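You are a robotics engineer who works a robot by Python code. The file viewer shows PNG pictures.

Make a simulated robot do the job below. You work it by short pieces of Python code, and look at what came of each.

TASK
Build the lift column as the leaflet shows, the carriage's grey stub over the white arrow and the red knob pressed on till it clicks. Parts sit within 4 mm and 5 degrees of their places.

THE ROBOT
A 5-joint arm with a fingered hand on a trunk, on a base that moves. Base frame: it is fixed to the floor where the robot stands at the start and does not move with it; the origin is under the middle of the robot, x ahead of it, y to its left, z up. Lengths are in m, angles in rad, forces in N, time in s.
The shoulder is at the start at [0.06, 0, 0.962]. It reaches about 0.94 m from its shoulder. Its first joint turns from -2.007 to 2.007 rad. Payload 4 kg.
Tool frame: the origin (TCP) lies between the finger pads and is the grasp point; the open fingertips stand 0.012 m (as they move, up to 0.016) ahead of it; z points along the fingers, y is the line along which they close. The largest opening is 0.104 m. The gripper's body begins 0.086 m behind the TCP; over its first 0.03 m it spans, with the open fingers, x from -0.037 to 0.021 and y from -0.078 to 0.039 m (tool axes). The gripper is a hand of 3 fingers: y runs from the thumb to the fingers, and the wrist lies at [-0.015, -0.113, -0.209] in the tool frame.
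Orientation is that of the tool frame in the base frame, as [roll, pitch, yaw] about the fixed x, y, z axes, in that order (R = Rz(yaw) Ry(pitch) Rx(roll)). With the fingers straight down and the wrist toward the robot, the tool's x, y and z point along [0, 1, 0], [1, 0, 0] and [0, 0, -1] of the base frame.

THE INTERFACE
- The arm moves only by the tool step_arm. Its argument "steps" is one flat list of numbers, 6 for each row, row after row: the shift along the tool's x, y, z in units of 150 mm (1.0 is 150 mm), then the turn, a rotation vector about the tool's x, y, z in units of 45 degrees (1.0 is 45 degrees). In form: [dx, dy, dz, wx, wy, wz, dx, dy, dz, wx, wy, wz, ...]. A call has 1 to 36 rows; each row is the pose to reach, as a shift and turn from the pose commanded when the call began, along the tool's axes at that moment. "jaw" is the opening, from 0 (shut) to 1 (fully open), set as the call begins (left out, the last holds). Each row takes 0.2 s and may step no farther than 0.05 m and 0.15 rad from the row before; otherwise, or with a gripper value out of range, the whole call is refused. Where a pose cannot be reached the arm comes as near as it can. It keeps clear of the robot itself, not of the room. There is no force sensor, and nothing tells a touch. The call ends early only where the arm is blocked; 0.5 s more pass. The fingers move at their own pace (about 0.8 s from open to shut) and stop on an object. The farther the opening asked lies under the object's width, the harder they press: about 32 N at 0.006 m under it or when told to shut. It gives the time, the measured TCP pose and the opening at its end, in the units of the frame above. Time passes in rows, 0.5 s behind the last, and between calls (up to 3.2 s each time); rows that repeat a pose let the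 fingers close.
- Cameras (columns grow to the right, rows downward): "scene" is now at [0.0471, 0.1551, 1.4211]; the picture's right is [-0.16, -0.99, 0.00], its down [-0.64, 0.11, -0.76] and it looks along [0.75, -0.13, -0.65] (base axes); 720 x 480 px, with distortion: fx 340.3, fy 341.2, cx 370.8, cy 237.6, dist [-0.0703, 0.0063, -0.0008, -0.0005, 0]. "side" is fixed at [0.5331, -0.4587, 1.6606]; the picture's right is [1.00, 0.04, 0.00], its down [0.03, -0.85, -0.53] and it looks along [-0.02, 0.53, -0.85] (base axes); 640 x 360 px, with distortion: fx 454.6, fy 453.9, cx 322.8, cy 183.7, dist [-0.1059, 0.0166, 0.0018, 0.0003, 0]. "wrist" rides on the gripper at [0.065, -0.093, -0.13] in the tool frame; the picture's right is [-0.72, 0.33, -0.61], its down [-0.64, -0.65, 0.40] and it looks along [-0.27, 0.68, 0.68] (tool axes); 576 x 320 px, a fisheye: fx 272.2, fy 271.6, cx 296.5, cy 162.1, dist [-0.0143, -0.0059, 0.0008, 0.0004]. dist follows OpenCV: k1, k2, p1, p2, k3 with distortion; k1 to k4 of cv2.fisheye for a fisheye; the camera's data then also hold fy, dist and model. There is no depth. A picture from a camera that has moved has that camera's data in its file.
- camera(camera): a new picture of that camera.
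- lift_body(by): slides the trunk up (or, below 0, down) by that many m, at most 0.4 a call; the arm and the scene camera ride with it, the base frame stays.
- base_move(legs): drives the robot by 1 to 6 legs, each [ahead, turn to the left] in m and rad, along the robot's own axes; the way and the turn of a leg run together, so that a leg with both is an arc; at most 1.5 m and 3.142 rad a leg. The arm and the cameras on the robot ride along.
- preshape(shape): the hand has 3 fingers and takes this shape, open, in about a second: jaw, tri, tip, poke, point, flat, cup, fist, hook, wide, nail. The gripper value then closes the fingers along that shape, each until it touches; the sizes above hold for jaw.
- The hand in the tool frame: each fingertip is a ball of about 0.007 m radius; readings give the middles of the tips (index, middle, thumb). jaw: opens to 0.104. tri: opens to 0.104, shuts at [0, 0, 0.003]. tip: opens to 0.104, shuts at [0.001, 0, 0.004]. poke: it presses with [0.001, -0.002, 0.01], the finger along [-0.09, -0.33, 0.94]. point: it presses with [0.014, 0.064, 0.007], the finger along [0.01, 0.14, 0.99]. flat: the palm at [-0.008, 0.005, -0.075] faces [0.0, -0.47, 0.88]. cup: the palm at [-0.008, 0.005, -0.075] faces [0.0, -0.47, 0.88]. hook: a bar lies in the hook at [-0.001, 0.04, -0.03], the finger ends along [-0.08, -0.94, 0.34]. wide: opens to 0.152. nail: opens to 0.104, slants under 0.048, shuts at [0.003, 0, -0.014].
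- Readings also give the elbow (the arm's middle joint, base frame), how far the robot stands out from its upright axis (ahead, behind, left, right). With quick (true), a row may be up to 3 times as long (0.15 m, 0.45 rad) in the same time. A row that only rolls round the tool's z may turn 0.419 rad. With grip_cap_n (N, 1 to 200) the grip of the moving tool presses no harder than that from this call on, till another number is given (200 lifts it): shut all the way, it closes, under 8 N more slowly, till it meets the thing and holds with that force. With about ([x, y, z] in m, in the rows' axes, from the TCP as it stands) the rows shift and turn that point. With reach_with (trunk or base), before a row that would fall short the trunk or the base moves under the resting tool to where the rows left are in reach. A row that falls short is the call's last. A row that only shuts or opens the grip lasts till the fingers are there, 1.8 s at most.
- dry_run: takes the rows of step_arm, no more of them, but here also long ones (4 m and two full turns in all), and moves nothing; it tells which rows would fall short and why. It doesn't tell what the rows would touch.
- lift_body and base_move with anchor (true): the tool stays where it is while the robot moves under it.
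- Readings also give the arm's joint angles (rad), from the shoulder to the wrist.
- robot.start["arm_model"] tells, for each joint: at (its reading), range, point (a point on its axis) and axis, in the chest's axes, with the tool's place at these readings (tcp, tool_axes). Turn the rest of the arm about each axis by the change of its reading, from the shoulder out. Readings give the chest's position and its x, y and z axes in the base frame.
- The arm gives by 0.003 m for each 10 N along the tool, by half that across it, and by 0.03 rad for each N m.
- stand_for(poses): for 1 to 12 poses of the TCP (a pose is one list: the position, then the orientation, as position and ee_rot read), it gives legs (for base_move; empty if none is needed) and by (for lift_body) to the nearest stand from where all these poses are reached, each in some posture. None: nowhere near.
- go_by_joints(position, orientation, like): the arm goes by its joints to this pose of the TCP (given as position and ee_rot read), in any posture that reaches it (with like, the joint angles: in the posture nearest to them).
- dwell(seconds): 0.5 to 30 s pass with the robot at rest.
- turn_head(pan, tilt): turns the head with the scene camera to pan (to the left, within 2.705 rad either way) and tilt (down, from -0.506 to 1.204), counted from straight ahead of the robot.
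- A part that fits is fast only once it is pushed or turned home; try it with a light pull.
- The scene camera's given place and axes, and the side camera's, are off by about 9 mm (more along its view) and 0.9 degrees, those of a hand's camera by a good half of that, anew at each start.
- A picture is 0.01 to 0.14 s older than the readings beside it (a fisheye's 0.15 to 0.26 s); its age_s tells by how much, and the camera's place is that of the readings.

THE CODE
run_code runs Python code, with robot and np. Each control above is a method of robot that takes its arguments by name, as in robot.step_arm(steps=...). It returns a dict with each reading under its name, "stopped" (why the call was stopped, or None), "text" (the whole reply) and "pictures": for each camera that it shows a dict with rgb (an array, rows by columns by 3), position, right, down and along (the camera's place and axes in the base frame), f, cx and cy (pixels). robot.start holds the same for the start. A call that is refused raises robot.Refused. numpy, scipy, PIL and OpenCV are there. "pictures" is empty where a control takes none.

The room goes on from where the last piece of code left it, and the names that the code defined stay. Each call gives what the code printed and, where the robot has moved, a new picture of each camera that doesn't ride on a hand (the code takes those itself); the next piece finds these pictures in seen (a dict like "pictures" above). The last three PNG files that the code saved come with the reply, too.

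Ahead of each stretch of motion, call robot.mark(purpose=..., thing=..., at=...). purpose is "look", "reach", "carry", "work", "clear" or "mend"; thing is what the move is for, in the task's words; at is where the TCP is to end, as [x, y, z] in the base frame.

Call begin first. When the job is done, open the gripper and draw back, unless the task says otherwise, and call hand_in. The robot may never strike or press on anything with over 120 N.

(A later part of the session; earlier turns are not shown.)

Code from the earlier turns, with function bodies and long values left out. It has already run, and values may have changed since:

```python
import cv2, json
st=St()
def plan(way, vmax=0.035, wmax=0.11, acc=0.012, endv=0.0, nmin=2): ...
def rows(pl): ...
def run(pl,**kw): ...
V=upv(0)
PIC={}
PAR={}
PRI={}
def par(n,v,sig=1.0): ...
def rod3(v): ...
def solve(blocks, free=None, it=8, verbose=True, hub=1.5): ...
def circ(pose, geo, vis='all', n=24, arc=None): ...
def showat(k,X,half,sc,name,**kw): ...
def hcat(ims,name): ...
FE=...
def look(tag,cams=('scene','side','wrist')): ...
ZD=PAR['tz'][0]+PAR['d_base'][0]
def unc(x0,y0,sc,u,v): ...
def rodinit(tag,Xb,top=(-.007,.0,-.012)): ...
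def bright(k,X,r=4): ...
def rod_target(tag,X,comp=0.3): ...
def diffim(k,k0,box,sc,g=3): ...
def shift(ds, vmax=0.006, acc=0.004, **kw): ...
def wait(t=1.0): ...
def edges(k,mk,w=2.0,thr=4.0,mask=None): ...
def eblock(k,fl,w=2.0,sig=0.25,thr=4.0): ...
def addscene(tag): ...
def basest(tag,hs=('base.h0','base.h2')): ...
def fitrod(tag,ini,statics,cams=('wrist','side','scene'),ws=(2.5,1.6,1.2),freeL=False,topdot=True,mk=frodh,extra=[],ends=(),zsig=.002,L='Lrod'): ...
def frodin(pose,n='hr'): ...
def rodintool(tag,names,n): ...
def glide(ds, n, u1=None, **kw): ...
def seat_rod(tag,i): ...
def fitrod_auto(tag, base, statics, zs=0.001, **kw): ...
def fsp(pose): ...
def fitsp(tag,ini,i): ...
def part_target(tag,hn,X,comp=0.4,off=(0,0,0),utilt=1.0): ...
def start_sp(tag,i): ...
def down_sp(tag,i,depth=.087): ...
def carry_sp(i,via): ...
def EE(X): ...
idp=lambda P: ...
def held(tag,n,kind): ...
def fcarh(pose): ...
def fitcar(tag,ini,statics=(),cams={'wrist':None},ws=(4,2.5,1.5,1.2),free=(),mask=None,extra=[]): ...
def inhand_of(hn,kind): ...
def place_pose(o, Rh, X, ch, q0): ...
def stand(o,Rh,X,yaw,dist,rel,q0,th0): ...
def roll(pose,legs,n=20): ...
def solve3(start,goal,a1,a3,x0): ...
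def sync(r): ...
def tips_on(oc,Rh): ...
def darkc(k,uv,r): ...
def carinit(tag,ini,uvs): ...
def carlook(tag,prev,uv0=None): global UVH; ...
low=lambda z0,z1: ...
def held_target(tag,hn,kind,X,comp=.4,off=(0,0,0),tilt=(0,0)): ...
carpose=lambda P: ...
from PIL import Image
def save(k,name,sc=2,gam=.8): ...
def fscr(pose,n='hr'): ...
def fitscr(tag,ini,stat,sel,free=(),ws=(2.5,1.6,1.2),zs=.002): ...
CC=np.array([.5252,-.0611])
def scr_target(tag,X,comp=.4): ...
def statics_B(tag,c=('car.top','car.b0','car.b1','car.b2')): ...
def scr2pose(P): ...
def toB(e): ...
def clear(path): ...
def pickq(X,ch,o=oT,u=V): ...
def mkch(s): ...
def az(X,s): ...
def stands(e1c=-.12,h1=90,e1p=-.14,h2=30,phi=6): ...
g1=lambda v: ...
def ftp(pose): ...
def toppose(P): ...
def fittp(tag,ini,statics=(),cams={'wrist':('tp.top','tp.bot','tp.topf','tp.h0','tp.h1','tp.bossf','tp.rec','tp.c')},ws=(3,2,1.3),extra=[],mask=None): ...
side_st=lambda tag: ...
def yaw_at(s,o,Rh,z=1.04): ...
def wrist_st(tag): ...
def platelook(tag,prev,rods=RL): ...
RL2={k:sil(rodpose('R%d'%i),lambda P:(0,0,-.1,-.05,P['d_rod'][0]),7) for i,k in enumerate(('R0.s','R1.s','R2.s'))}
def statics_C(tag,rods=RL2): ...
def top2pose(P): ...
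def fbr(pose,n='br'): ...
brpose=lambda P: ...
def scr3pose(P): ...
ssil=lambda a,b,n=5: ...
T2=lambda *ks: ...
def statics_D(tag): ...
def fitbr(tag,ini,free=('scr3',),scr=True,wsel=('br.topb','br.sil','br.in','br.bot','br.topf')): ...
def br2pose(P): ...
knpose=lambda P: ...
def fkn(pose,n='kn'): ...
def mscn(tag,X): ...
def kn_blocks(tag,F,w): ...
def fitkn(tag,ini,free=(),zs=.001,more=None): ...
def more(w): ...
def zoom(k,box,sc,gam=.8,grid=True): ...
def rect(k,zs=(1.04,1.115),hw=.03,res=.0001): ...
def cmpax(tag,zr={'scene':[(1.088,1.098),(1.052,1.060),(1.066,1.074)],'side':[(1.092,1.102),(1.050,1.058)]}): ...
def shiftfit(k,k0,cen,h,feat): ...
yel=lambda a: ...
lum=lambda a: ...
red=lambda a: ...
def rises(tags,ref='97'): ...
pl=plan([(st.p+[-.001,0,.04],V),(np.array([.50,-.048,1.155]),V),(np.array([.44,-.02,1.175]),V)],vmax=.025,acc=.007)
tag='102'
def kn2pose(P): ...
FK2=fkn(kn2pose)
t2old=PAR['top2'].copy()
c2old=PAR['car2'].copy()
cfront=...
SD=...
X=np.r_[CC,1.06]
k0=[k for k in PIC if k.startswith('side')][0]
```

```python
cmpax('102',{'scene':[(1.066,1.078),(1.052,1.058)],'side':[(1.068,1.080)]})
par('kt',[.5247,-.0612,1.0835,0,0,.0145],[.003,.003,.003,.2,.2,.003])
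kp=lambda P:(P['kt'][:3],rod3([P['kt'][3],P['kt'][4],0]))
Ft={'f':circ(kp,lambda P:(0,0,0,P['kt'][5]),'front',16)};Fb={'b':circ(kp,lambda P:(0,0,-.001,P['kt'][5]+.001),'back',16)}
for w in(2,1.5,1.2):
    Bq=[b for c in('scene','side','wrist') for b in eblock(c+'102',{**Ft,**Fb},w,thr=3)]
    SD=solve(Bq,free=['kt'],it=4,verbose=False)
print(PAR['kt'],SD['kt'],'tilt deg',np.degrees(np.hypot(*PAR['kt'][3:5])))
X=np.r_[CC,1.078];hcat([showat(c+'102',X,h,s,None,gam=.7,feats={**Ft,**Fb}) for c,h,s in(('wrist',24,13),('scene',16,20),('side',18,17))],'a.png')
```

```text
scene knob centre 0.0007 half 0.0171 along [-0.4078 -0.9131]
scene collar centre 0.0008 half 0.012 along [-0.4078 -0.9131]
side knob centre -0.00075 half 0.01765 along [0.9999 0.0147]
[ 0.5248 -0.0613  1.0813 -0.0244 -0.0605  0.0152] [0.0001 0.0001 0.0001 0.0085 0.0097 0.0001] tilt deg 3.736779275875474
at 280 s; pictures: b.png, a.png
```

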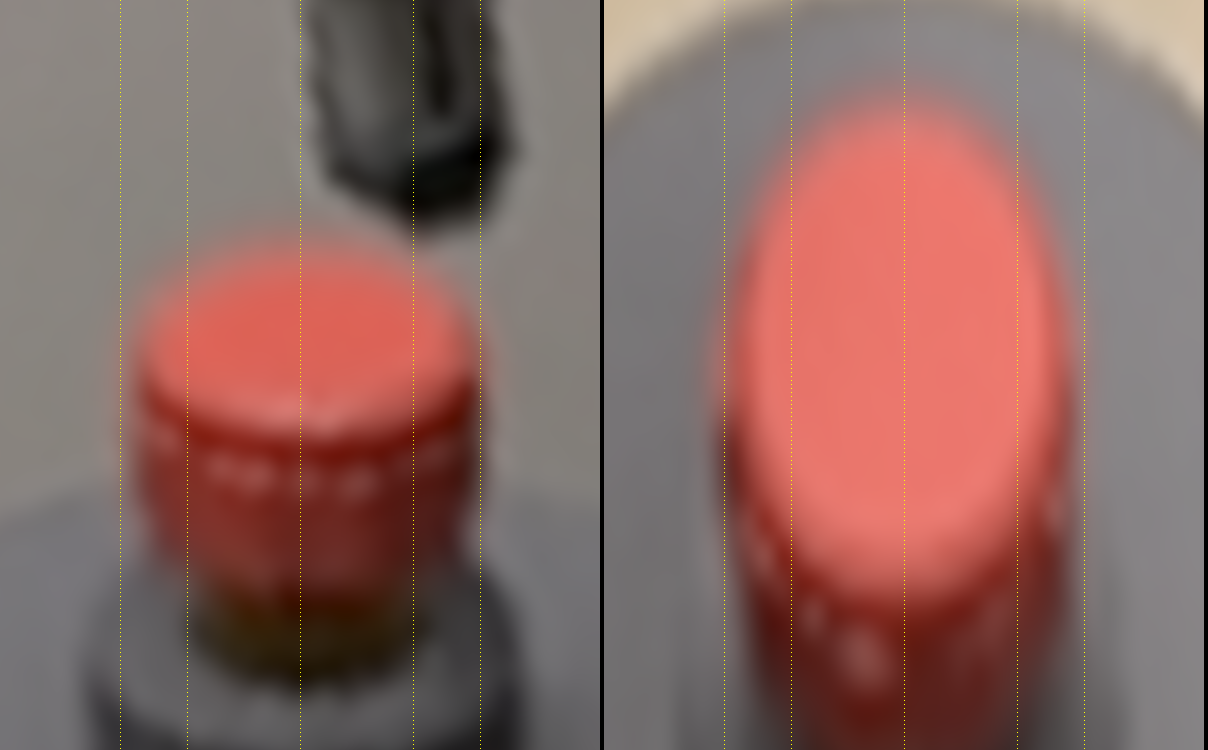

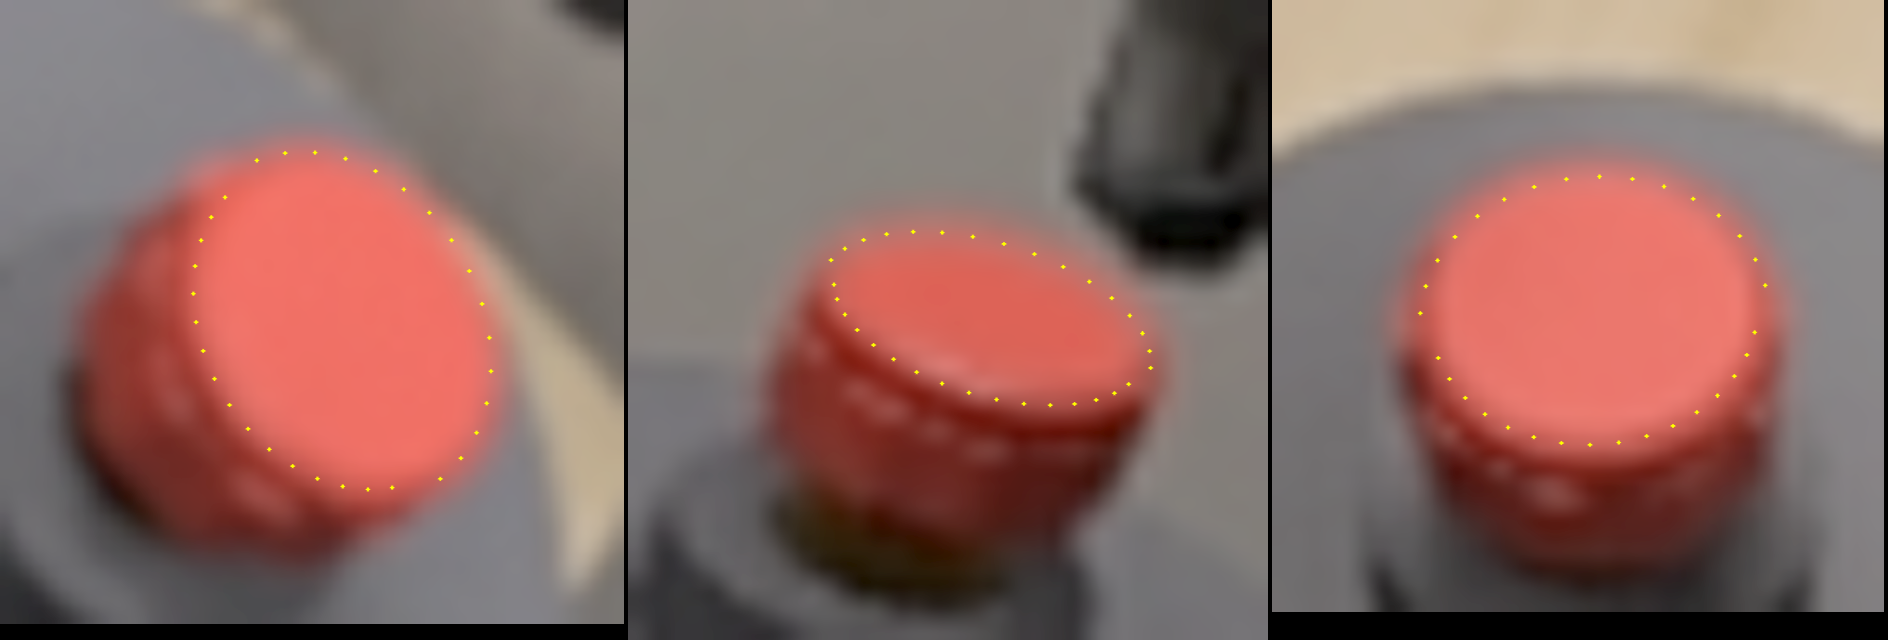

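Request:
hand_in()

```text
Handed in.
```

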